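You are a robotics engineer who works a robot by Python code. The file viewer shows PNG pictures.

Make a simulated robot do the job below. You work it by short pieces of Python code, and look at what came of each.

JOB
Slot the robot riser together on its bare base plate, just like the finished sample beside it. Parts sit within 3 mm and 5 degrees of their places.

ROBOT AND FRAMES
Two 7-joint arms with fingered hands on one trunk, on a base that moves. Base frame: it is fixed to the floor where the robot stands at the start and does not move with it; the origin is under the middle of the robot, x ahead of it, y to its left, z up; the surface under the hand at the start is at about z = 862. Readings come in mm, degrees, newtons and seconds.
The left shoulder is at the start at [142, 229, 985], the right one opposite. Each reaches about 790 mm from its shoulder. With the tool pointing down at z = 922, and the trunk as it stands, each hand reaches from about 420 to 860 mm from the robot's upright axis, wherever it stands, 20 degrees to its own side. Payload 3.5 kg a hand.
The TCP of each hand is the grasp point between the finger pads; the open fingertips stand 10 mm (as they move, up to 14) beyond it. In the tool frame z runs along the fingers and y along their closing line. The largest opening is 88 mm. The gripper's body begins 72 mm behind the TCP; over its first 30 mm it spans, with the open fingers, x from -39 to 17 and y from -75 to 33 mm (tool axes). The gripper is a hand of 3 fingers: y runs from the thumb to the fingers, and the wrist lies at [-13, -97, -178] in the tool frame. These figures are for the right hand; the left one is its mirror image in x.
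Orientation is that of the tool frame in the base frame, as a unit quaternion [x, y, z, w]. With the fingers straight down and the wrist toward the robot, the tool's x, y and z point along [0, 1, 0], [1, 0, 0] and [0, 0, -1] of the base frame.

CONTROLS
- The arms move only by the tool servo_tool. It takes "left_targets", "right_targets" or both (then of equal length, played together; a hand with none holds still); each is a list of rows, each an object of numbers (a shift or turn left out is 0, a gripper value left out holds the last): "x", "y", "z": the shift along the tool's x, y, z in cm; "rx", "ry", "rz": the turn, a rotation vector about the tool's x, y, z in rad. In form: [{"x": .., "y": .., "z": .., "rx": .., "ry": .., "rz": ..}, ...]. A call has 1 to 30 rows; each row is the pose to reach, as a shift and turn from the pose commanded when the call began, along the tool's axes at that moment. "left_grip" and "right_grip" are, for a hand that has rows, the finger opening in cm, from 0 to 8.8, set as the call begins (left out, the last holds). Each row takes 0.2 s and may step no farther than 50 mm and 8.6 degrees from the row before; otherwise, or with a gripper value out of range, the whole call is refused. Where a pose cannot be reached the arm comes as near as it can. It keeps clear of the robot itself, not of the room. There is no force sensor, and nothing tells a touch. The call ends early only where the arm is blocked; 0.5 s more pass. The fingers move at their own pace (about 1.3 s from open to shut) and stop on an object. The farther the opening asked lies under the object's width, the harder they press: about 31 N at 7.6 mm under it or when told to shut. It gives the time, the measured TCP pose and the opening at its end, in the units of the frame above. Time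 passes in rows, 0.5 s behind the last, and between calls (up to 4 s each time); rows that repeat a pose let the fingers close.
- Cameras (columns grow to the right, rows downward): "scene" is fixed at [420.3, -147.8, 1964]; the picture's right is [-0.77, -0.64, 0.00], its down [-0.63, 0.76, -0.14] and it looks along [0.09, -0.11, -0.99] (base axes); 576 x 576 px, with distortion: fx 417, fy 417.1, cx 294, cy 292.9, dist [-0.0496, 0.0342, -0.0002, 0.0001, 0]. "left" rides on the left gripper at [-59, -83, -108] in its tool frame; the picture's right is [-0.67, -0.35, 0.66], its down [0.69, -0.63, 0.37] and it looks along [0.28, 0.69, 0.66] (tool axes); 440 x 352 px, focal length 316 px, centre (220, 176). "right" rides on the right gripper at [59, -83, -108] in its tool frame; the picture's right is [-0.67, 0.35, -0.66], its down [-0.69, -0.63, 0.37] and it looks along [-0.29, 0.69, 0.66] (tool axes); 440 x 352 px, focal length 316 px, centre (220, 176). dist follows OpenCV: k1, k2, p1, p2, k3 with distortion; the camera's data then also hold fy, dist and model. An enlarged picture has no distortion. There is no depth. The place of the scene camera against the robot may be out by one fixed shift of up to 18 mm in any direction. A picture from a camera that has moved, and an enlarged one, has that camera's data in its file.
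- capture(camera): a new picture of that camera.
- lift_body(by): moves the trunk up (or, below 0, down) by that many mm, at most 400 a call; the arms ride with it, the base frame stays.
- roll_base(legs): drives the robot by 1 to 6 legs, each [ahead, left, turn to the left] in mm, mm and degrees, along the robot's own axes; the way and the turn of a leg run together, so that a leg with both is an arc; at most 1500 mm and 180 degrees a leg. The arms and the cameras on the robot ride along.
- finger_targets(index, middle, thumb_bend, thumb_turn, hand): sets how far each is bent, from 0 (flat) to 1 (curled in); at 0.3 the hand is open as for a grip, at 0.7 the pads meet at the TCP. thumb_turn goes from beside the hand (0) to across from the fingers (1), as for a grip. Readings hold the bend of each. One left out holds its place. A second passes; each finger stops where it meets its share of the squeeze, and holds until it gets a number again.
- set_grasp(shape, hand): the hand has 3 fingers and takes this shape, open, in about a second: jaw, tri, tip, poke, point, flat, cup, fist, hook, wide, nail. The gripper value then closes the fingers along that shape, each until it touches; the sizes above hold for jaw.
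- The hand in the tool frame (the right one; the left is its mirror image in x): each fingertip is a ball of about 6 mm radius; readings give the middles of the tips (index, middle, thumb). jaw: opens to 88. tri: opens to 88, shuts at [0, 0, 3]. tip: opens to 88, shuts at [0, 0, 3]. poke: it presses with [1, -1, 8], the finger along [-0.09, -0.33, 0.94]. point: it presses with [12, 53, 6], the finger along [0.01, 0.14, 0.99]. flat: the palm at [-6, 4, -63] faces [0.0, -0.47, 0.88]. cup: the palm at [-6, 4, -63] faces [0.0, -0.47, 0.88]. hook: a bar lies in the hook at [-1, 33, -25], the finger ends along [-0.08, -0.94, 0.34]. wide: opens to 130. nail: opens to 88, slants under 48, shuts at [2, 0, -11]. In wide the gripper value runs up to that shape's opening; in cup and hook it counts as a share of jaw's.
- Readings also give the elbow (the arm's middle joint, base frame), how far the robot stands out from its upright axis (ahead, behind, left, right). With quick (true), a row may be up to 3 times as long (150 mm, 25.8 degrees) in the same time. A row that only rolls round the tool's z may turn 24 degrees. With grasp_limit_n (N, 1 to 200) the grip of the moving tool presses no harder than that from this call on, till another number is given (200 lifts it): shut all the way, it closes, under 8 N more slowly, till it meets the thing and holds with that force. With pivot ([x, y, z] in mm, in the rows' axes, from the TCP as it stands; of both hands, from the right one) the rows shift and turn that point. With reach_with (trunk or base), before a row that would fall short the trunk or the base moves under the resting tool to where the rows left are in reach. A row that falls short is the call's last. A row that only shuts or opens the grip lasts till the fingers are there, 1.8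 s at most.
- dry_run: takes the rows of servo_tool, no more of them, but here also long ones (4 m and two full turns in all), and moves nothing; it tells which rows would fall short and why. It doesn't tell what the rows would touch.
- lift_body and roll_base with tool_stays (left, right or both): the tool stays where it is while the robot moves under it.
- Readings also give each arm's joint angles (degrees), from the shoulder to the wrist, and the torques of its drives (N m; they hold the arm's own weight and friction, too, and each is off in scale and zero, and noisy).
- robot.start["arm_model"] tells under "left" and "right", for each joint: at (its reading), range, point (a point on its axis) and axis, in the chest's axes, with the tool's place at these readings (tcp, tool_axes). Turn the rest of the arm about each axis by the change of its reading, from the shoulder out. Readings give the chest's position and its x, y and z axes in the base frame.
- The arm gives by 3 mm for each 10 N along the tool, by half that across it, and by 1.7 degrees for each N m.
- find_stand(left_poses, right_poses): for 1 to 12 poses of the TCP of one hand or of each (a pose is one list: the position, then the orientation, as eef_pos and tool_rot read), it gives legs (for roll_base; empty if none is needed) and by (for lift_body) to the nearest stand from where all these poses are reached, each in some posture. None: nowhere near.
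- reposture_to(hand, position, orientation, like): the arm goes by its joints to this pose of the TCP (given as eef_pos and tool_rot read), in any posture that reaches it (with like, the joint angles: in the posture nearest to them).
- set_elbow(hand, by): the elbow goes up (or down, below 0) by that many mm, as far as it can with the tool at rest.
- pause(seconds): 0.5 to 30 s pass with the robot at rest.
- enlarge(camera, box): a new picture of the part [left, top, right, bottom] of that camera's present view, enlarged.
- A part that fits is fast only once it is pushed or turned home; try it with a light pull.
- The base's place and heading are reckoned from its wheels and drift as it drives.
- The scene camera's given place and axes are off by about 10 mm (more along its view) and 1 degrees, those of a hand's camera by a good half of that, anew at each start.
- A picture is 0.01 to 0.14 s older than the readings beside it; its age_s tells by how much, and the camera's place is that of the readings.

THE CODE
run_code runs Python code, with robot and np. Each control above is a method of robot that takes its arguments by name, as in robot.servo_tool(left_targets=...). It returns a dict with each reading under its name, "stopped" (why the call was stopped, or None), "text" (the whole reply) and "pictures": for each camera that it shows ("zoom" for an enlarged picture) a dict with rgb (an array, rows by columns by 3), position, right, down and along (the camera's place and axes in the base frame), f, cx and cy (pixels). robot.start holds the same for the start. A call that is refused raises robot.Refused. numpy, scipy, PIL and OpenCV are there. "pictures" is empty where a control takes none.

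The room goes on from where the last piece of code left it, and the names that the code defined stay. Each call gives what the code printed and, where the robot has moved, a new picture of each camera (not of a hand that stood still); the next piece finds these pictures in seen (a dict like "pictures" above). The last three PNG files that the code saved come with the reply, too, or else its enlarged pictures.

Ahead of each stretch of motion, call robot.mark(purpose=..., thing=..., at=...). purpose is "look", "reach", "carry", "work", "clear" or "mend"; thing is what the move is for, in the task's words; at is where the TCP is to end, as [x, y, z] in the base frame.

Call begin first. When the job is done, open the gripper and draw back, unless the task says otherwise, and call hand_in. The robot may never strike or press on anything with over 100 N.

Request:
begin()

```text
The code runs in /workdir/runs/start0.
clock: 0.0
left_eef_pos: [490.6, -45.1, 1177.5]
left_tool_rot: [0.707, 0.707, 0.0, -0.002]
left_opening: 87.5
left_shape: jaw
left_bend: [0.3, 0.3, 0.3, 0.97]
left_fingertips: [[-5.5, 48.6, 2.0], [8.4, 49.6, 2.7], [0.2, -50.0, 1.2]]
left_joint angles: [167.1, 37.5, -84.0, 69.1, 148.6, -123.3, 110.0]
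left_joint torques: [9.02, 4.46, 3.1, -3.57, -0.27, 0.02, 0.09]
left_elbow: [315.2, 220.6, 1234.3]
right_eef_pos: [300.2, -417.6, 1082.0]
right_tool_rot: [0.706, 0.708, -0.001, -0.001]
right_opening: 87.6
right_shape: jaw
right_bend: [0.3, 0.3, 0.3, 0.97]
right_fingertips: [[5.3, 48.5, 2.7], [-9.4, 49.5, 3.0], [0.5, -50.5, 0.8]]
right_joint angles: [-66.5, 76.5, 139.5, 116.1, 161.0, -116.8, 59.5]
right_joint torques: [-1.97, 0.13, 2.35, -1.87, -0.09, 0.29, 0.02]
right_elbow: [5.8, -503.4, 1067.2]
trunk travel left (down, up): [-65.0, 390.0]
robot x, y, heading: [-4.2, 3.9, 0.1]
stands out: [554.0, 246.0, 291.0, 579.0]
chest position: [89.5, -1.8, 966.6]
chest axes: [[0.921, 0.0007, -0.3895], [0.0, 1.0, 0.0017], [0.3895, -0.0015, 0.921]]
at 0 s; pictures: scene, right, left
```

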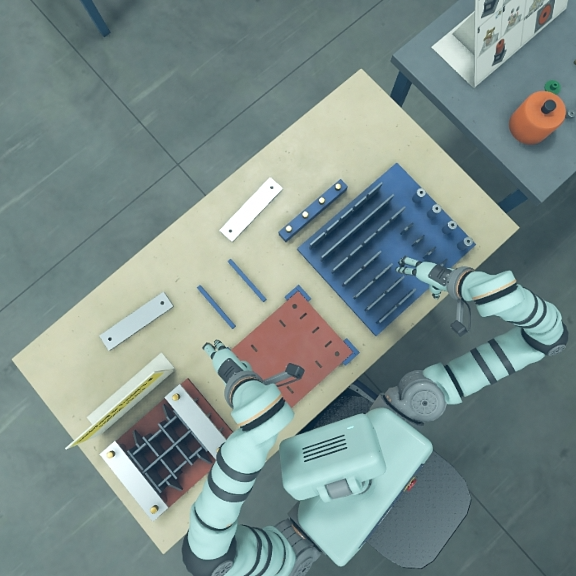

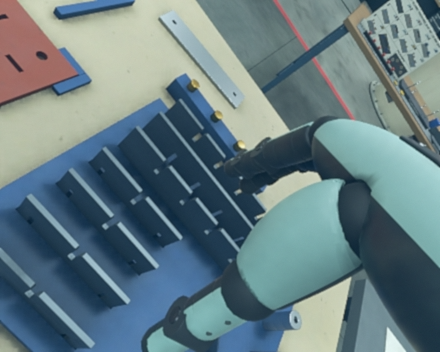

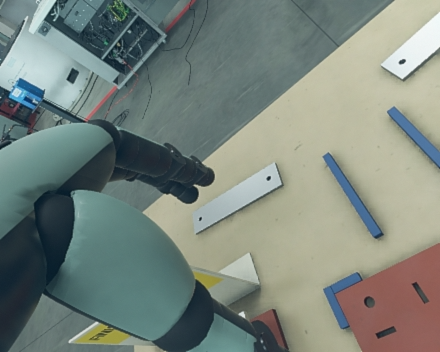

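```python
from PIL import Image
import json, os
print(robot.start.keys())
for k,v in robot.start.items():
    if k not in('pictures','text'): print(k, v)
for c,p in robot.start['pictures'].items():
    print(c,{k:v for k,v in p.items() if k!='rgb'})
Z={}
def zoom(name,cam,box,save=True):
    r=robot.enlarge(camera=cam,box=box)
    p=r['pictures']['zoom']; Z[name]=p
    print(name,p['rgb'].shape,{k:v for k,v in p.items() if k!='rgb'})
    if save: Image.fromarray(p['rgb']).save(name+'.png')
    return p
zoom('z_sample','scene',[90,365,250,525])
zoom('z_rack','scene',[290,155,480,345])
zoom('z_base','scene',[215,270,375,430])
```

```text
dict_keys(['stopped', 'text', 'clock', 'left_eef_pos', 'left_tool_rot', 'left_opening', 'left_shape', 'left_bend', 'left_fingertips', 'left_joint angles', 'left_joint torques', 'left_elbow', 'right_eef_pos', 'right_tool_rot', 'right_opening', 'right_shape', 'right_bend', 'right_fingertips', 'right_joint angles', 'right_joint torques', 'right_elbow', 'trunk travel left (down, up)', 'robot x, y, heading', 'stands out', 'chest position', 'chest axes', 'pictures', 'arm_model'])
stopped None
clock 0.0
left_eef_pos [490.6, -45.1, 1177.5]
left_tool_rot [0.707, 0.707, 0.0, -0.002]
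left_opening 87.5
left_shape jaw
left_bend [0.3, 0.3, 0.3, 0.97]
left_fingertips [[-5.5, 48.6, 2.0], [8.4, 49.6, 2.7], [0.2, -50.0, 1.2]]
left_joint angles [167.1, 37.5, -84.0, 69.1, 148.6, -123.3, 110.0]
left_joint torques [9.02, 4.46, 3.1, -3.57, -0.27, 0.02, 0.09]
left_elbow [315.2, 220.6, 1234.3]
right_eef_pos [300.2, -417.6, 1082.0]
right_tool_rot [0.706, 0.708, -0.001, -0.001]
right_opening 87.6
right_shape jaw
right_bend [0.3, 0.3, 0.3, 0.97]
right_fingertips [[5.3, 48.5, 2.7], [-9.4, 49.5, 3.0], [0.5, -50.5, 0.8]]
right_joint angles [-66.5, 76.5, 139.5, 116.1, 161.0, -116.8, 59.5]
right_joint torques [-1.97, 0.13, 2.35, -1.87, -0.09, 0.29, 0.02]
right_elbow [5.8, -503.4, 1067.2]
trunk travel left (down, up) [-65.0, 390.0]
robot x, y, heading [-4.2, 3.9, 0.1]
stands out [554.0, 246.0, 291.0, 579.0]
chest position [89.5, -1.8, 966.6]
chest axes [[0.921, 0.0007, -0.3895], [0.0, 1.0, 0.0017], [0.3895, -0.0015, 0.921]]
arm_model {'left': {'at': [167.08, 37.51, -84.03, 69.11, 148.61, -123.26, 110.04], 'range': [[-66.0, 170.0], [-23.0, 147.0], [-147.0, 147.0], [2.0, 144.0], [-164.0, 164.0], [-164.0, 164.0], [-172.0, 172.0]], 'point': [[36.5, 174.6, 0.0], [40.9, 230.4, 37.5], [59.6, 236.1, 125.7], [102.4, 220.6, 333.5], [112.8, 149.4, 396.9], [122.5, -27.3, 477.3], [170.2, -27.4, 449.9]], 'axis': [[0.0004, -0.9558, -0.294], [-0.9754, -0.0651, 0.2104], [-0.2064, -0.0631, -0.9764], [0.9781, -0.0389, -0.2043], [-0.0502, 0.9092, -0.4134], [-0.8392, 0.2965, -0.4559], [-0.8665, 0.0019, 0.4992]], 'slides': [False, False, False, False, False, False, False], 'tcp': [281.3, -40.4, 351.7], 'tool_axes': [[0.0009, 1.0, -0.0023], [0.9201, 0.0001, 0.3916], [0.3916, -0.0025, -0.9201]]}, 'right': {'at': [-66.48, 76.47, 139.52, 116.11, 161.04, -116.78, 59.49], 'range': [[-66.0, 170.0], [-23.0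, 147.0], [-147.0, 147.0], [2.0, 144.0], [-164.0, 164.0], [-164.0, 164.0], [-172.0, 172.0]], 'point': [[36.3, -171.4, 0.5], [18.0, -235.2, 12.0], [-24.4, -314.8, 17.3], [-117.4, -501.8, 58.0], [-91.2, -493.3, 149.9], [-15.3, -425.5, 315.5], [32.3, -425.6, 288.1]], 'axis': [[-0.0016, -0.9549, 0.297], [-0.4018, 0.2726, 0.8742], [-0.4692, -0.8811, 0.0591], [-0.859, 0.4709, 0.2009], [0.3904, 0.3487, 0.852], [0.8056, -0.4392, 0.3976], [0.8664, -0.0015, -0.4993]], 'slides': [False, False, False, False, False, False, False], 'tcp': [143.4, -413.2, 189.8], 'tool_axes': [[0.0005, 1.0, -0.0021], [0.9202, 0.0003, 0.3915], [0.3915, -0.0021, -0.9202]]}}
scene {'position': array([ 420.3, -147.8, 1964. ]), 'right': array([-0.7718, -0.6359,  0.    ]), 'down': array([-0.6296,  0.7641, -0.1404]), 'along': array([ 0.0893, -0.1084, -0.9901]), 'f': 417.0, 'cx': 294.0, 'cy': 292.9, 'fy': 417.1, 'dist': array([-0.0496,  0.0342, -0.0002,  0.0001,  0.    ]), 'model': 'radial', 'age_s': 0.054}
right {'position': array([ 216.3, -359.3, 1189.6]), 'right': array([ 0.3491, -0.6697,  0.6555]), 'down': array([-0.629 , -0.686 , -0.3658]), 'along': array([ 0.6946, -0.2845, -0.6607]), 'f': 316.0, 'cx': 220.0, 'cy': 176.0, 'age_s': 0.053}
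left {'position': array([ 406.4, -103.1, 1285.6]), 'right': array([-0.3509, -0.6687, -0.6555]), 'down': array([-0.6298,  0.6866, -0.3632]), 'along': array([ 0.693 ,  0.2854, -0.6621]), 'f': 316.0, 'cx': 220.0, 'cy': 176.0, 'age_s': 0.044}
z_sample (576, 576, 3) {'position': array([ 420.3, -147.8, 1964. ]), 'right': array([-0.7718, -0.6359,  0.    ]), 'down': array([-0.6296,  0.7641, -0.1404]), 'along': array([ 0.0893, -0.1084, -0.9901]), 'f': 1464.3, 'cx': 729.9, 'cy': -253.7, 'age_s': 0.054}
z_rack (576, 576, 3) {'position': array([ 420.3, -147.8, 1964. ]), 'right': array([-0.7718, -0.6359,  0.    ]), 'down': array([-0.6296,  0.7641, -0.1404]), 'along': array([ 0.0893, -0.1084, -0.9901]), 'f': 1249.0, 'cx': 11.9, 'cy': 418.1, 'age_s': 0.054}
z_base (576, 576, 3) {'position': array([ 420.3, -147.8, 1964. ]), 'right': array([-0.7718, -0.6359,  0.    ]), 'down': array([-0.6296,  0.7641, -0.1404]), 'along': array([ 0.0893, -0.1084, -0.9901]), 'f': 1490.9, 'cx': 284.3, 'cy': 82.2, 'age_s': 0.054}
at 0 s; pictures: z_sample.png, z_rack.png, z_base.png
```

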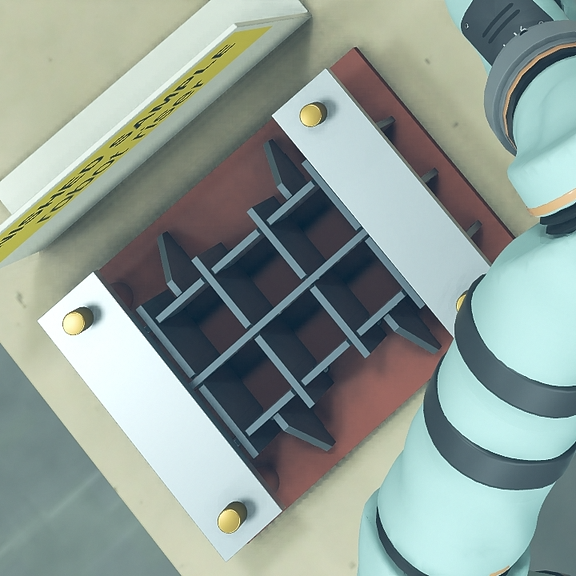

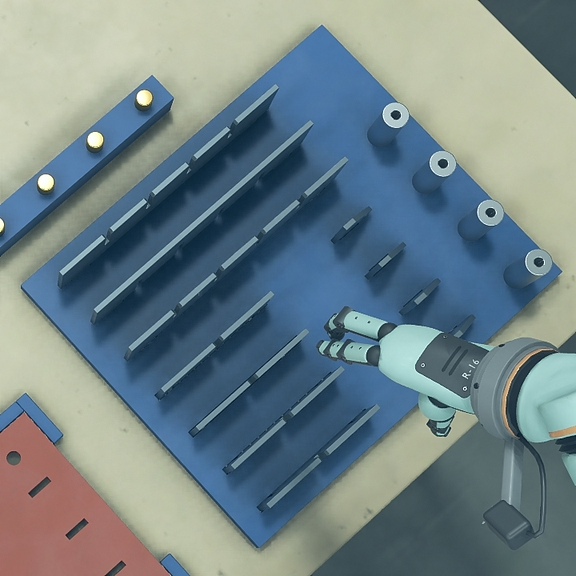

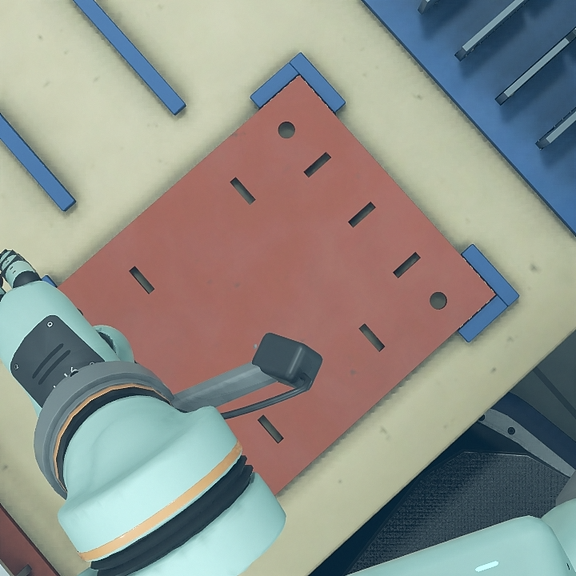

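```python
zoom('z_s1','scene',[120,395,216,491])
zoom('z_s2','scene',[95,440,191,536])
zoom('z_s3','scene',[155,370,251,466])
```

```text
z_s1 (576, 576, 3) {'position': array([ 420.3, -147.8, 1964. ]), 'right': array([-0.7718, -0.6359,  0.    ]), 'down': array([-0.6296,  0.7641, -0.1404]), 'along': array([ 0.0893, -0.1084, -0.9901]), 'f': 2436.9, 'cx': 1033.3, 'cy': -599.5, 'age_s': 0.054}
z_s2 (576, 576, 3) {'position': array([ 420.3, -147.8, 1964. ]), 'right': array([-0.7718, -0.6359,  0.    ]), 'down': array([-0.6296,  0.7641, -0.1404]), 'along': array([ 0.0893, -0.1084, -0.9901]), 'f': 2422.5, 'cx': 1178.3, 'cy': -861.9, 'age_s': 0.054}
z_s3 (576, 576, 3) {'position': array([ 420.3, -147.8, 1964. ]), 'right': array([-0.7718, -0.6359,  0.    ]), 'down': array([-0.6296,  0.7641, -0.1404]), 'along': array([ 0.0893, -0.1084, -0.9901]), 'f': 2455.5, 'cx': 829.0, 'cy': -455.3, 'age_s': 0.054}
at 0 s; pictures: z_s1.png, z_s2.png, z_s3.png
```

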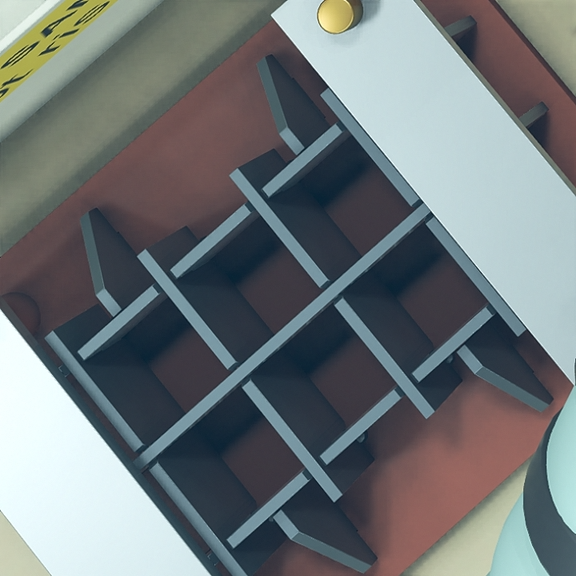

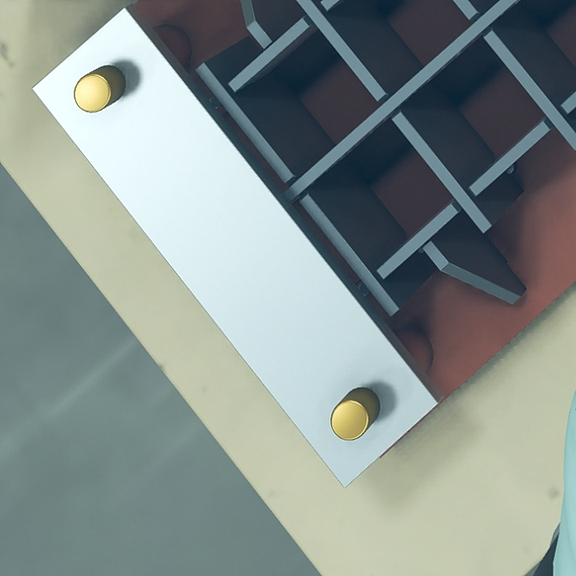

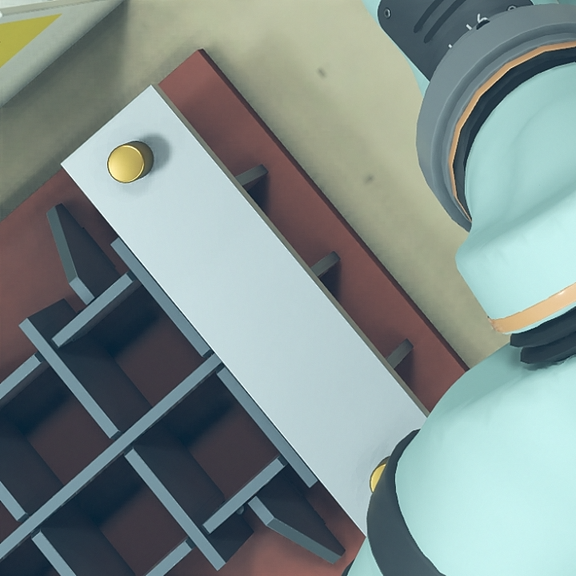

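```python
zoom('z_r1','scene',[300,175,410,285])
zoom('z_r2','scene',[330,235,426,331])
zoom('z_r3','scene',[385,175,481,271])
```

```text
z_r1 (576, 576, 3) {'position': array([ 420.3, -147.8, 1964. ]), 'right': array([-0.7718, -0.6359,  0.    ]), 'down': array([-0.6296,  0.7641, -0.1404]), 'along': array([ 0.0893, -0.1084, -0.9901]), 'f': 2167.3, 'cx': -31.3, 'cy': 616.9, 'age_s': 0.054}
z_r2 (576, 576, 3) {'position': array([ 420.3, -147.8, 1964. ]), 'right': array([-0.7718, -0.6359,  0.    ]), 'down': array([-0.6296,  0.7641, -0.1404]), 'along': array([ 0.0893, -0.1084, -0.9901]), 'f': 2483.0, 'cx': -214.6, 'cy': 347.3, 'age_s': 0.054}
z_r3 (576, 576, 3) {'position': array([ 420.3, -147.8, 1964. ]), 'right': array([-0.7718, -0.6359,  0.    ]), 'down': array([-0.6296,  0.7641, -0.1404]), 'along': array([ 0.0893, -0.1084, -0.9901]), 'f': 2453.4, 'cx': -536.8, 'cy': 702.9, 'age_s': 0.054}
at 0 s; pictures: z_r1.png, z_r2.png, z_r3.png
```

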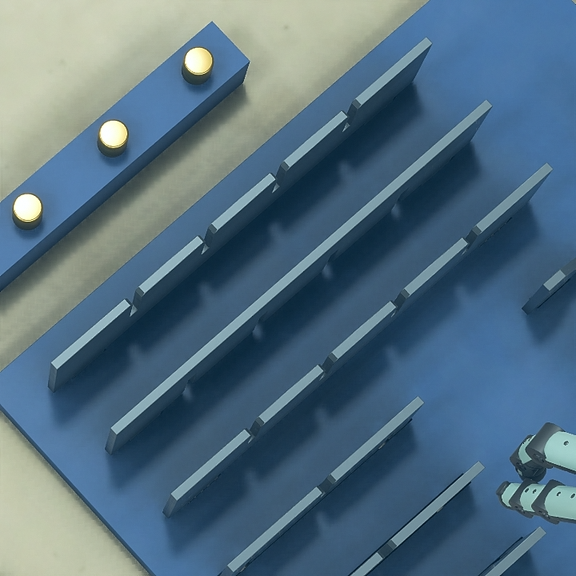

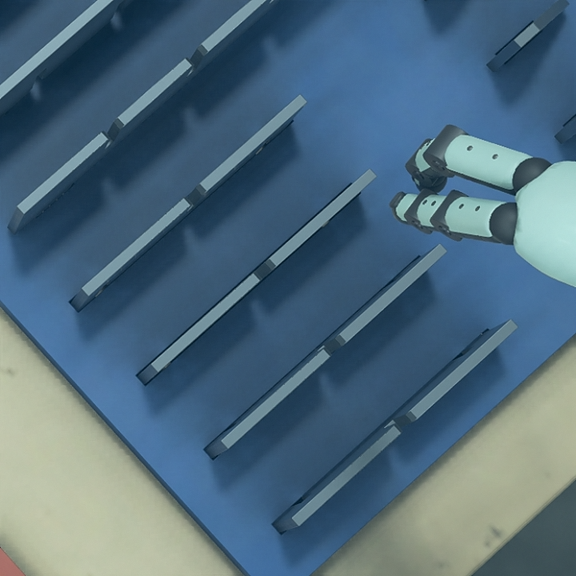

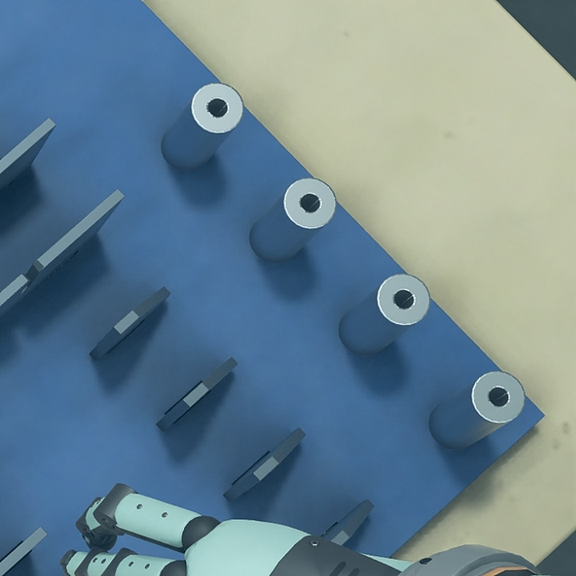

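```python
zoom('z_h1','right',[110,70,270,230])
zoom('z_h2','right',[0,140,200,340])
zoom('z_h3','right',[110,150,320,352])
```

```text
z_h1 (352, 440, 3) {'position': array([ 216.3, -359.3, 1189.6]), 'right': array([ 0.3491, -0.6697,  0.6555]), 'down': array([-0.629 , -0.686 , -0.3658]), 'along': array([ 0.6946, -0.2845, -0.6607]), 'f': 695.2, 'cx': 286.0, 'cy': 233.2, 'age_s': 0.053}
z_h2 (352, 440, 3) {'position': array([ 216.3, -359.3, 1189.6]), 'right': array([ 0.3491, -0.6697,  0.6555]), 'down': array([-0.629 , -0.686 , -0.3658]), 'along': array([ 0.6946, -0.2845, -0.6607]), 'f': 556.2, 'cx': 387.2, 'cy': 63.4, 'age_s': 0.053}
z_h3 (352, 440, 3) {'position': array([ 216.3, -359.3, 1189.6]), 'right': array([ 0.3491, -0.6697,  0.6555]), 'down': array([-0.629 , -0.686 , -0.3658]), 'along': array([ 0.6946, -0.2845, -0.6607]), 'f': 550.7, 'cx': 228.7, 'cy': 45.3, 'age_s': 0.053}
at 0 s; pictures: z_h1.png, z_h2.png, z_h3.png
```

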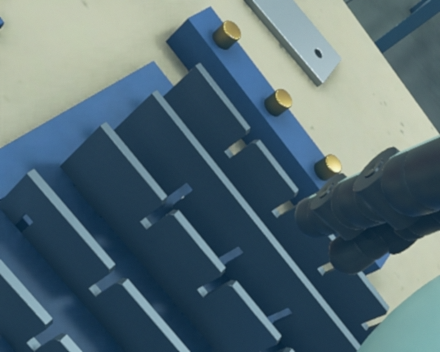

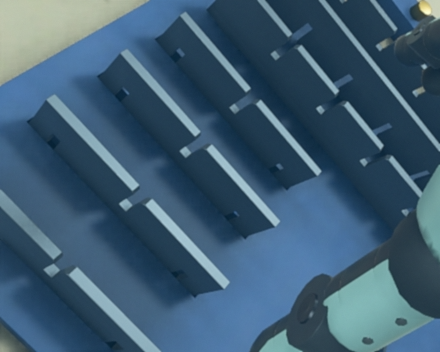

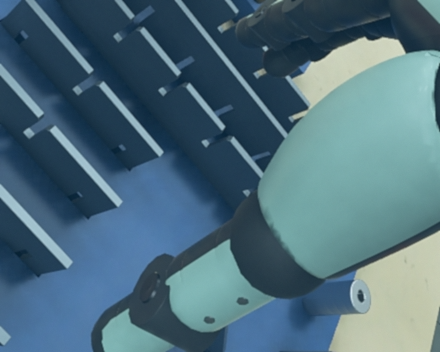

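```python
import cv2
from scipy.spatial.transform import Rotation as Rot
np.set_printoptions(precision=2,suppress=True,linewidth=160)
def camR(p):
    R=np.stack([p['right'],p['down'],p['along']],1).astype(float)
    U,S,Vt=np.linalg.svd(R); return U@Vt
def ray(p,u,v):
    fy=p.get('fy',p['f'])
    if 'dist' in p and p['dist'] is not None and np.any(p['dist']):
        K=np.array([[p['f'],0,p['cx']],[0,fy,p['cy']],[0,0,1]])
        x,y=cv2.undistortPoints(np.array([[[u,v]]],float),K,np.array(p['dist']))[0,0]
    else: x,y=(u-p['cx'])/p['f'],(v-p['cy'])/fy
    d=camR(p)@np.array([x,y,1.]); return np.array(p['position'],float),d/np.linalg.norm(d)
def onz(p,u,v,z):
    o,d=ray(p,u,v); return o+d*(z-o[2])/d[2]
def proj(p,P):
    P=np.atleast_2d(np.array(P,float)); c=(P-p['position'])@camR(p)
    x,y=c[:,0]/c[:,2],c[:,1]/c[:,2]
    if 'dist' in p and p['dist'] is not None:
        k1,k2,p1,p2,k3=p['dist']; r2=x*x+y*y; k=1+k1*r2+k2*r2*r2+k3*r2**3
        x,y=x*k+2*p1*x*y+p2*(r2+2*x*x),y*k+p1*(r2+2*y*y)+2*p2*x*y
    return np.stack([p['f']*x+p['cx'],p.get('fy',p['f'])*y+p['cy']],1)
def tri(obs):
    A=np.zeros((3,3));b=np.zeros(3);L=[]
    for p,u,v in obs:
        o,d=ray(p,u,v);M=np.eye(3)-np.outer(d,d);A+=M;b+=M@o;L.append((o,M))
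    X=np.linalg.solve(A,b); return X,[round(float(np.linalg.norm(M@(X-o))),2) for o,M in L]
def rect(p,z,x0,x1,y0,y1,s=3,grid=20,name=None,off=-0.5):
    # top-down: image up = +x, image left = +y
    H=int((x1-x0)*s);W=int((y1-y0)*s)
    X=x1-(np.arange(H)+.5)/s;Y=y1-(np.arange(W)+.5)/s
    XX,YY=np.meshgrid(X,Y,indexing='ij')
    uv=proj(p,np.stack([XX.ravel(),YY.ravel(),np.full(XX.size,z)],1)).reshape(H,W,2).astype(np.float32)+off
    im=cv2.remap(p['rgb'],uv[...,0],uv[...,1],cv2.INTER_CUBIC)
    if grid:
        im=np.ascontiguousarray(im)
        for x in range(int(np.ceil(x0/grid))*grid,int(x1)+1,grid):
            r=int((x1-x)*s);cv2.line(im,(0,r),(8,r),(255,255,0),1);cv2.putText(im,str(x),(10,r+4),0,.35,(255,255,0),1)
        for y in range(int(np.ceil(y0/grid))*grid,int(y1)+1,grid):
            c=int((y1-y)*s);cv2.line(im,(c,0),(c,8),(255,255,0),1);cv2.putText(im,str(y),(c-14,20),0,.35,(255,255,0),1)
    if name: Image.fromarray(im).save(name+'.png')
    return im
S0=robot.start['pictures']['scene'];R0=robot.start['pictures']['right'];L0=robot.start['pictures']['left']
zoom('z_mid','scene',[90,160,380,450],save=False)
rect(S0,862,200,900,-750,600,s=1,grid=50,name='map')
rect(Z['z_base'],870,230,520,-220,110,s=3,name='map_base')
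rect(Z['z_rack'],915,240,660,-640,-220,s=2.4,name='map_rack')
```

```text
z_mid (576, 576, 3) {'position': array([ 420.3, -147.8, 1964. ]), 'right': array([-0.77, -0.64,  0.  ]), 'down': array([-0.63,  0.76, -0.14]), 'along': array([ 0.09, -0.11, -0.99]), 'f': 816.9, 'cx': 405.7, 'cy': 263.6, 'age_s': 0.054}
at 0 s; pictures: map.png, map_base.png, map_rack.png
```

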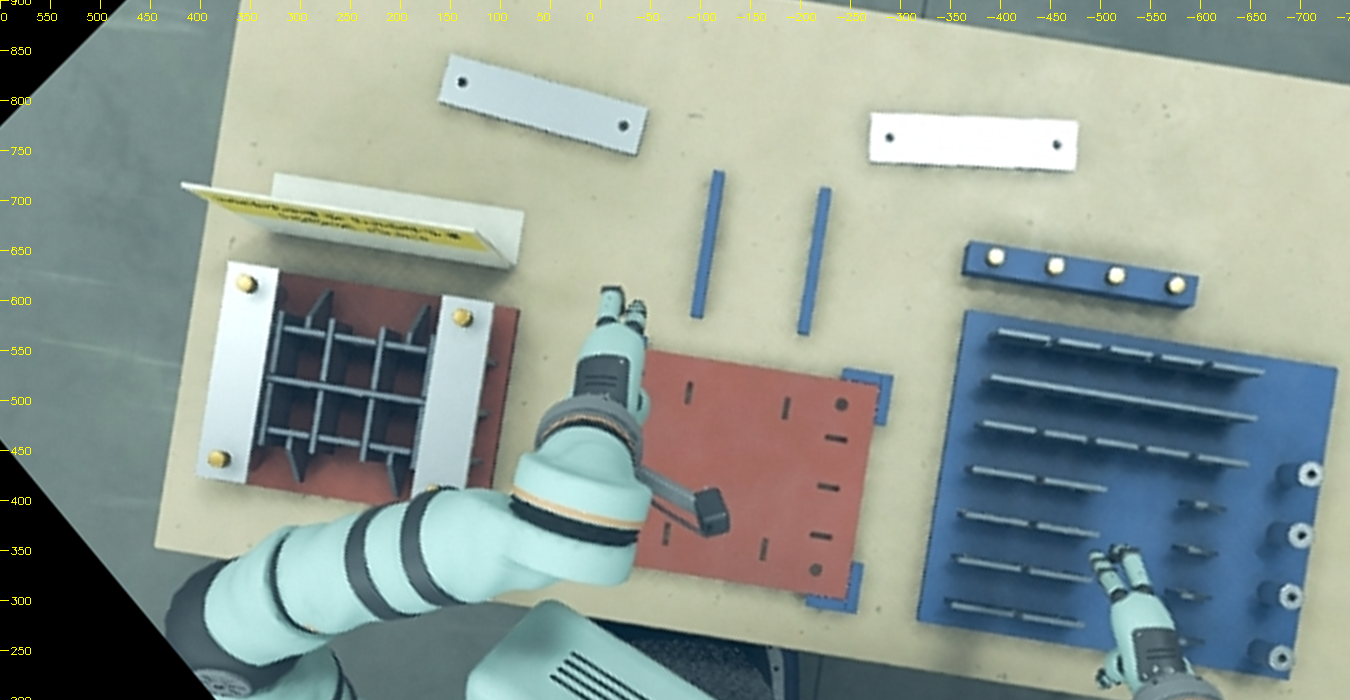

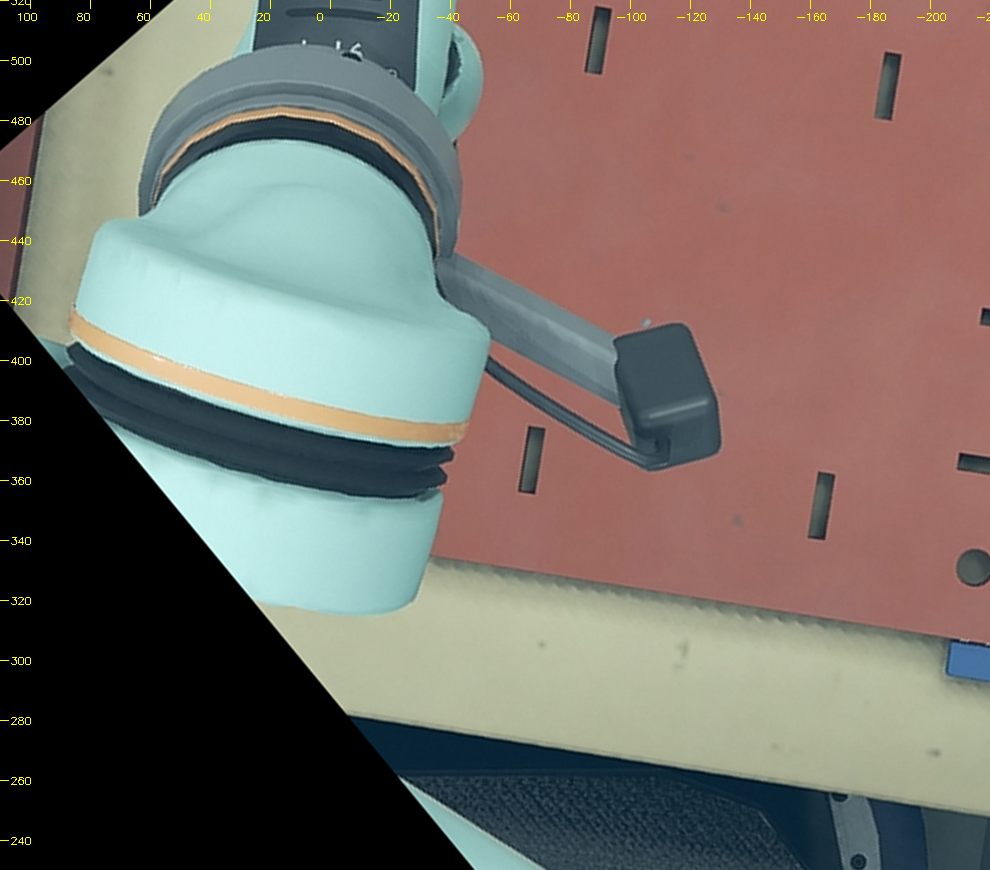

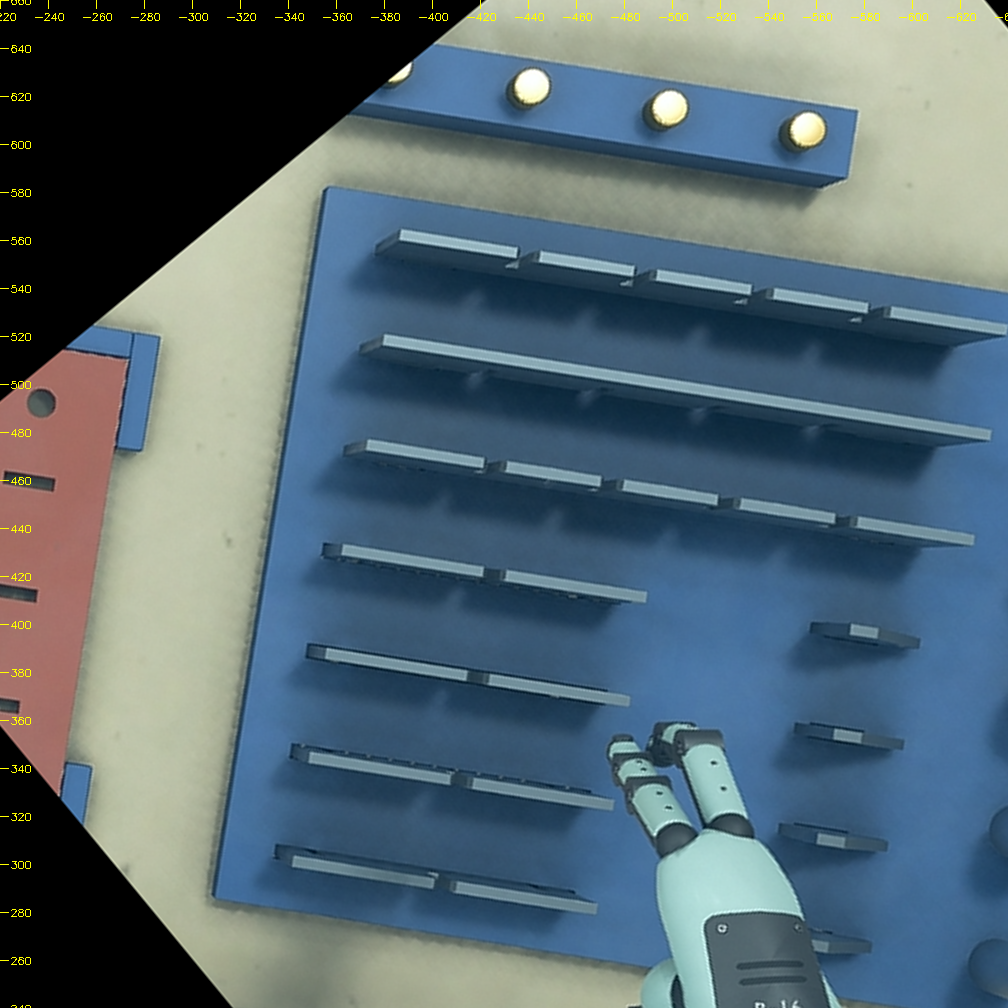

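```python
zoom('l_base','left',[300,230,440,342])
zoom('r_base','right',[0,0,140,112])
zoom('r_pins','right',[140,0,290,120])
for n in ['l_base','r_base','r_pins']:
    Image.fromarray(Z[n]['rgb']).resize((880,704),Image.BICUBIC).save(n+'.png')
```

```text
l_base (352, 440, 3) {'position': array([ 406.4, -103.1, 1285.6]), 'right': array([-0.35, -0.67, -0.66]), 'down': array([-0.63,  0.69, -0.36]), 'along': array([ 0.69,  0.29, -0.66]), 'f': 993.2, 'cx': -251.4, 'cy': -169.7, 'age_s': 0.044}
r_base (352, 440, 3) {'position': array([ 216.3, -359.3, 1189.6]), 'right': array([ 0.35, -0.67,  0.66]), 'down': array([-0.63, -0.69, -0.37]), 'along': array([ 0.69, -0.28, -0.66]), 'f': 993.2, 'cx': 691.4, 'cy': 553.1, 'age_s': 0.053}
r_pins (352, 440, 3) {'position': array([ 216.3, -359.3, 1189.6]), 'right': array([ 0.35, -0.67,  0.66]), 'down': array([-0.63, -0.69, -0.37]), 'along': array([ 0.69, -0.28, -0.66]), 'f': 926.9, 'cx': 234.7, 'cy': 516.3, 'age_s': 0.053}
at 0 s; pictures: l_base.png, r_base.png, r_pins.png
```

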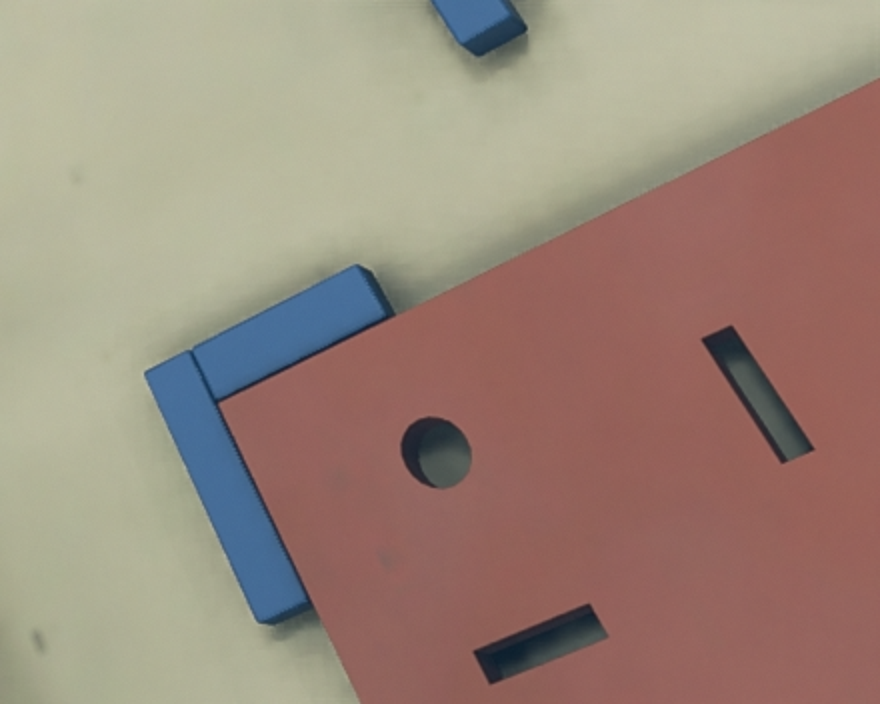

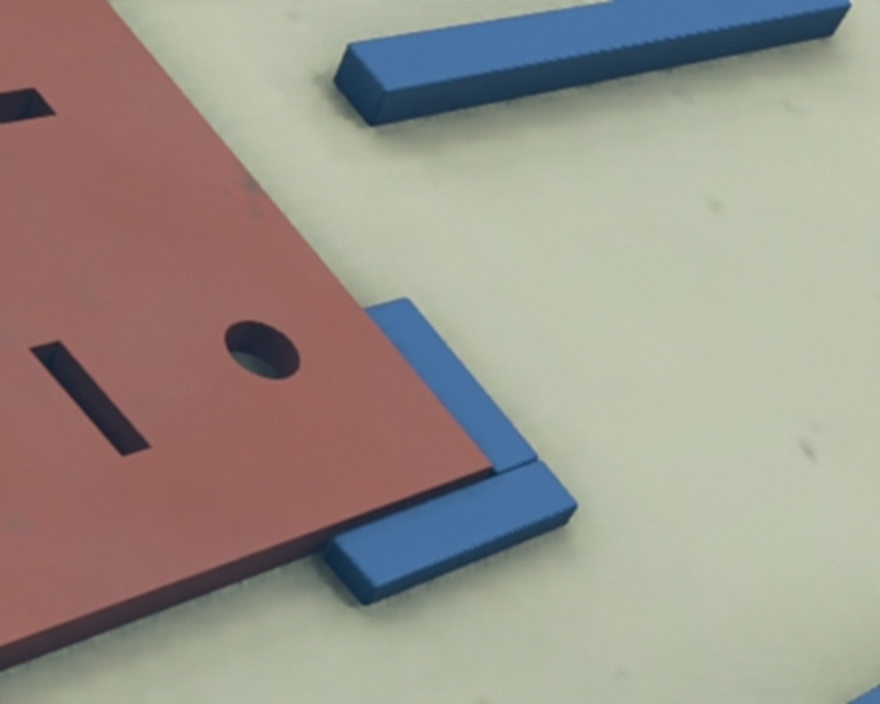

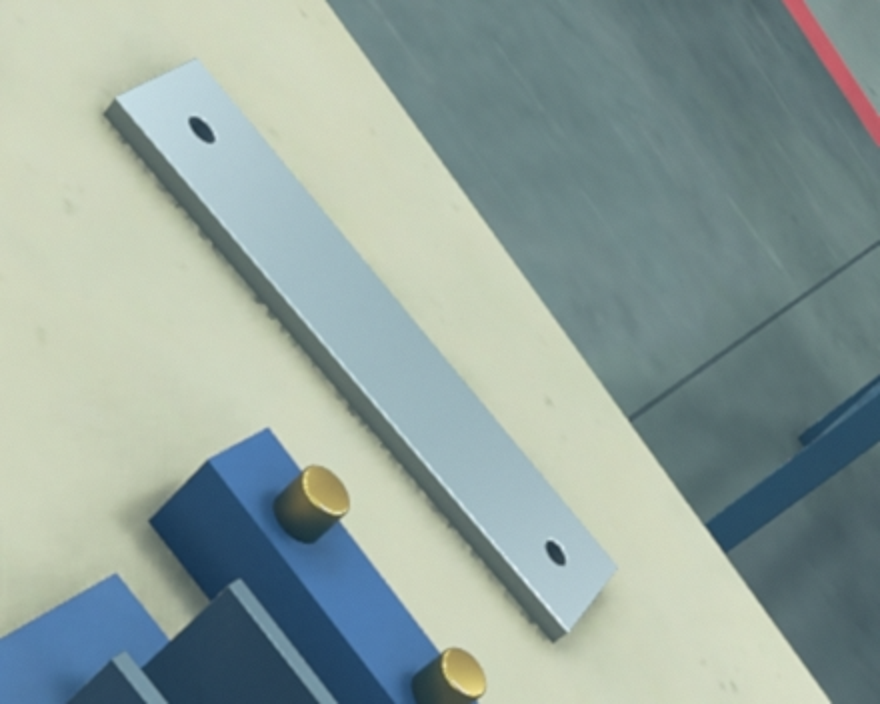

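```python
import time, pickle
print(os.cpu_count())
def stitch(cam,box,k):
    # sharp pinhole picture of box, at k times
    W,H=(576,576) if cam=='scene' else (440,352)
    tw,th=W/k,H/k
    l,t,r,b=box
    ov=2
    nx=max(1,int(np.ceil((r-l-ov)/(tw-ov)-1e-6)));ny=max(1,int(np.ceil((b-t-ov)/(th-ov)-1e-6)))
    xs=np.linspace(l,r-tw,nx) if nx>1 else [np.clip((l+r-tw)/2,0,W-tw)]
    ys=np.linspace(t,b-th,ny) if ny>1 else [np.clip((t+b-th)/2,0,H-th)]
    T=[robot.enlarge(camera=cam,box=[int(round(x)),int(round(y)),int(round(x)+tw),int(round(y)+th)])['pictures']['zoom'] for y in ys for x in xs]
    if len(T)==1: 
        q=dict(T[0]);q['cam']=cam;return q
    f=max(p['f'] for p in T)
    x0=min(-p['cx']/p['f'] for p in T);x1=max((W-p['cx'])/p['f'] for p in T)
    y0=min(-p['cy']/p['f'] for p in T);y1=max((H-p['cy'])/p['f'] for p in T)
    cx,cy=-x0*f,-y0*f;OW,OH=int(round((x1-x0)*f)),int(round((y1-y0)*f))
    acc=np.zeros((OH,OW,3),np.float32);wt=np.zeros((OH,OW),np.float32)
    w0=np.minimum.outer(np.minimum(np.arange(H)+.5,H-.5-np.arange(H)),np.minimum(np.arange(W)+.5,W-.5-np.arange(W))).astype(np.float32)
    for p in T:
        s=f/p['f'];M=np.array([[s,0,cx-s*p['cx']+.5*s-.5],[0,s,cy-s*p['cy']+.5*s-.5]])
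        a=cv2.warpAffine(p['rgb'].astype(np.float32),M,(OW,OH),flags=cv2.INTER_CUBIC,borderMode=cv2.BORDER_REPLICATE)
        w=cv2.warpAffine(w0,M,(OW,OH))
        acc+=a*w[...,None];wt+=w
    q={k_:T[0][k_] for k_ in('position','right','down','along')}
    q.update(f=f,cx=cx,cy=cy,rgb=np.clip(acc/np.maximum(wt,1e-6)[...,None],0,255).astype(np.uint8),cam=cam)
    return q
t=time.time()
V={}
V['s0']=stitch('scene',[96,160,480,440],6);print(time.time()-t)
V['r0']=stitch('right',[0,0,330,352],4);print(time.time()-t)
V['l0']=stitch('left',[170,0,440,352],4);print(time.time()-t)
for k in V: print(k,V[k]['rgb'].shape,V[k]['f'],V[k]['cx'],V[k]['cy'])
for k in V: Image.fromarray(V[k]['rgb']).save(k+'.png')
```

```text
2
27.776568174362183
45.78965759277344
58.15280532836914
s0 (1703, 2332, 3) 2498.2 1202.8408275297008 808.1780704265674
r0 (1408, 1320, 3) 1264.0 880.0000000000001 704.0
l0 (1408, 1080, 3) 1264.0 200.0 704.0
at 0 s; pictures: r0.png, l0.png
```

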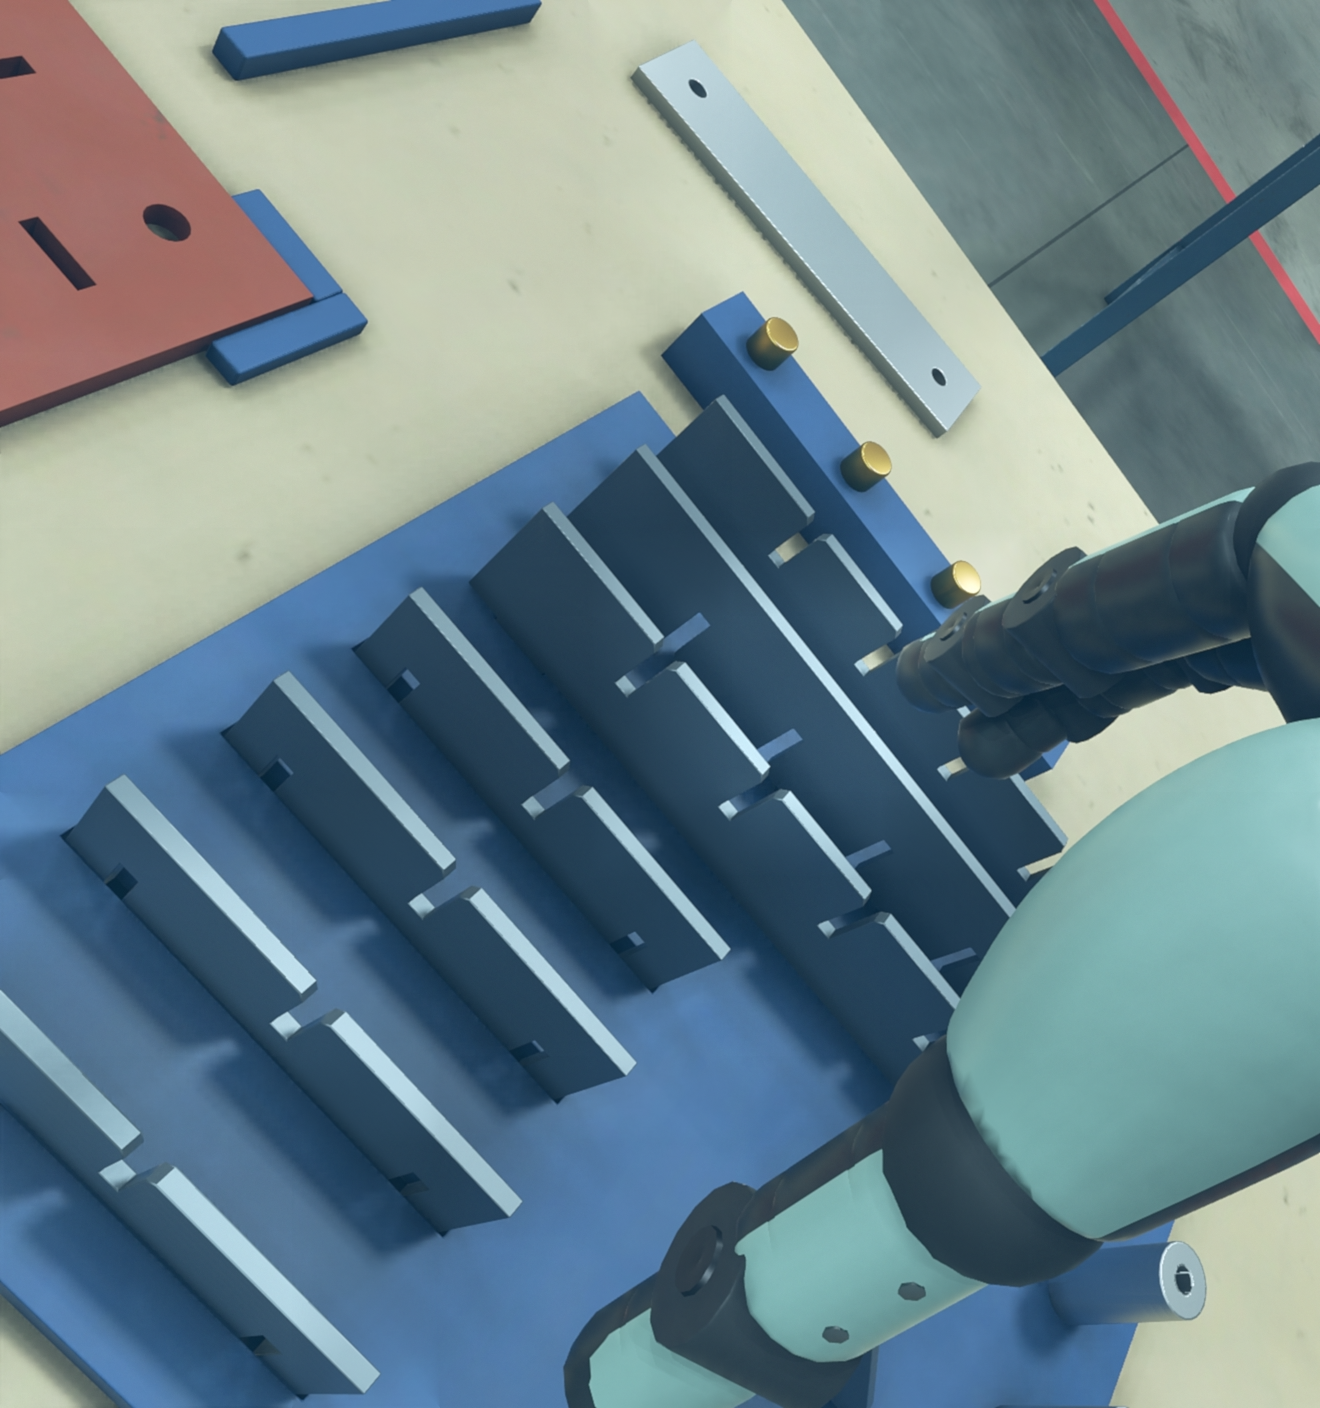

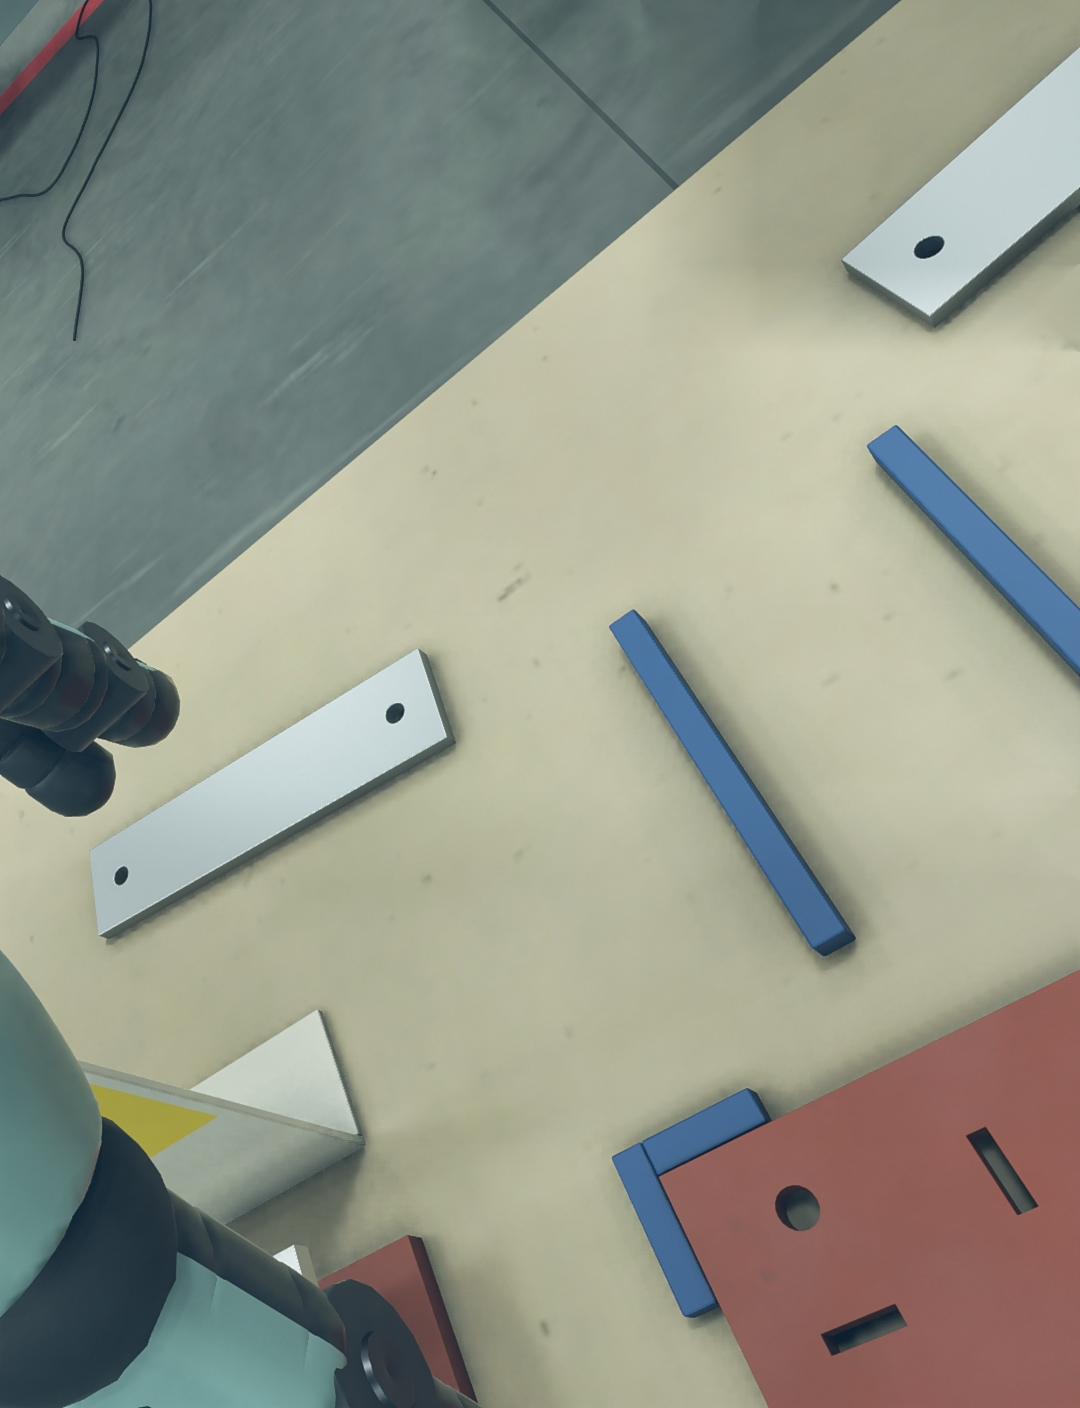

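```python
r0,l0,s0=V['r0'],V['l0'],V['s0']
def sc(x,y,z=862): return (s0,*proj(s0,[x,y,z])[0])
P={
'L3 top left':[(Z['z_r1'],54,365),(r0,721,398)],
'L2 top left':[(Z['z_r1'],115,432),(r0,643,447)],
'L1 top left':[(Z['z_r1'],175,497),(r0,549,506)],
'C1 top left':[(Z['z_r2'],86,294),(r0,416,591)],
'C1 top right':[(Z['z_r2'],303,99),(r0,725,955)],
'C3 top left':[(Z['z_r2'],225,447),(r0,115,780)],
'C3 top right':[(Z['z_r2'],443,248),(r0,515,1209)],
'C3 pocket near left':[(Z['z_r2'],212,460),(r0,61,835)],
'holeRF':[(Z['z_base'],287,130),(r0,167,222)],
'plate RF':[(Z['z_base'],300,74),(r0,314,298)],
'rack FL':[(Z['z_rack'],21,287),(r0,639,392)],
'pin2':[(Z['z_r1'],27,209),(r0,874,459)],
'pin3':[(Z['z_r1'],113,134),(r0,964,578)],
'post1':[(Z['z_r3'],217,107),(r0,1183,1280)],
'stripR h1':[sc(763,-289),(r0,697,88),(l0,929,247)],
'stripR h2':[sc(756,-457),(r0,938,376)],
'stripL h1':[sc(818,138),(l0,121,875)],
'stripL h2':[sc(774,-23),(l0,394,712)],
'gslotFL':[(Z['z_base'],141,280),(l0,1002,1171)],
}
for k,o in P.items(): print(k,*tri(o))
print(tri([(r0,697,88),(l0,929,247)]))
for n,p in(('right',r0),('left',l0)):
    s=robot.start;R=Rot.from_quat(s[n+'_tool_rot']).as_matrix()
    print(n,proj(p,np.array(s[n+'_eef_pos'])+np.array(s[n+'_fingertips'])@R.T))
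    print(R.T@(p['position']-s[n+'_eef_pos']));print((R.T@camR(p)).round(4).tolist())
```

```text
L3 top left [ 561.85 -380.9   910.53] [7.21, 7.21]
L2 top left [ 516.67 -373.75  911.08] [7.06, 7.06]
L1 top left [ 472.82 -367.    909.84] [7.47, 7.47]
C1 top left [ 428.19 -358.49  898.54] [7.3, 7.3]
C1 top right [ 411.6  -491.09  888.63] [6.1, 6.1]
C3 top left [ 339.34 -344.37  900.91] [7.35, 7.35]
C3 top right [ 322.31 -479.22  881.03] [6.42, 6.42]
C3 pocket near left [ 337.22 -343.06  864.26] [7.58, 7.58]
holeRF [ 491.1  -235.45  863.36] [7.61, 7.61]
plate RF [ 510.98 -273.59  861.65] [7.89, 7.89]
rack FL [ 587.85 -359.58  862.4 ] [6.48, 6.48]
pin2 [ 627.83 -440.54  892.08] [6.57, 6.57]
pin3 [ 620.   -500.39  890.73] [6.39, 6.39]
post1 [ 427.7  -689.82  900.07] [2.9, 2.9]
stripR h1 [ 761.27 -278.98  852.21] [11.92, 6.9, 11.99]
stripR h2 [ 755.68 -450.41  860.85] [6.66, 6.66]
stripL h1 [810.13 149.48 863.46] [13.94, 13.94]
stripL h2 [776.9   -7.87 842.96] [13.36, 13.36]
gslotFL [508.26 -70.59 791.19] [15.13, 15.13]
(array([ 749.43, -272.26,  859.74]), [6.75, 6.75])
right [[ 944.83  657.65]
 [1011.39  724.08]
 [ 647.05 1367.13]]
[  58.54  -84.04 -107.36]
[[-0.6707, -0.6842, -0.2865], [0.3454, -0.6299, 0.6957], [-0.6565, 0.3676, 0.6587]]
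left [[ 133.74  651.07]
 [  72.66  715.06]
 [ 431.69 1356.03]]
[ -57.69  -84.51 -108.03]
[[-0.6705, 0.6856, 0.2835], [-0.3491, -0.6288, 0.6948], [0.6546, 0.3669, 0.6609]]
at 0 s; pictures: none, as the robot has not moved
```

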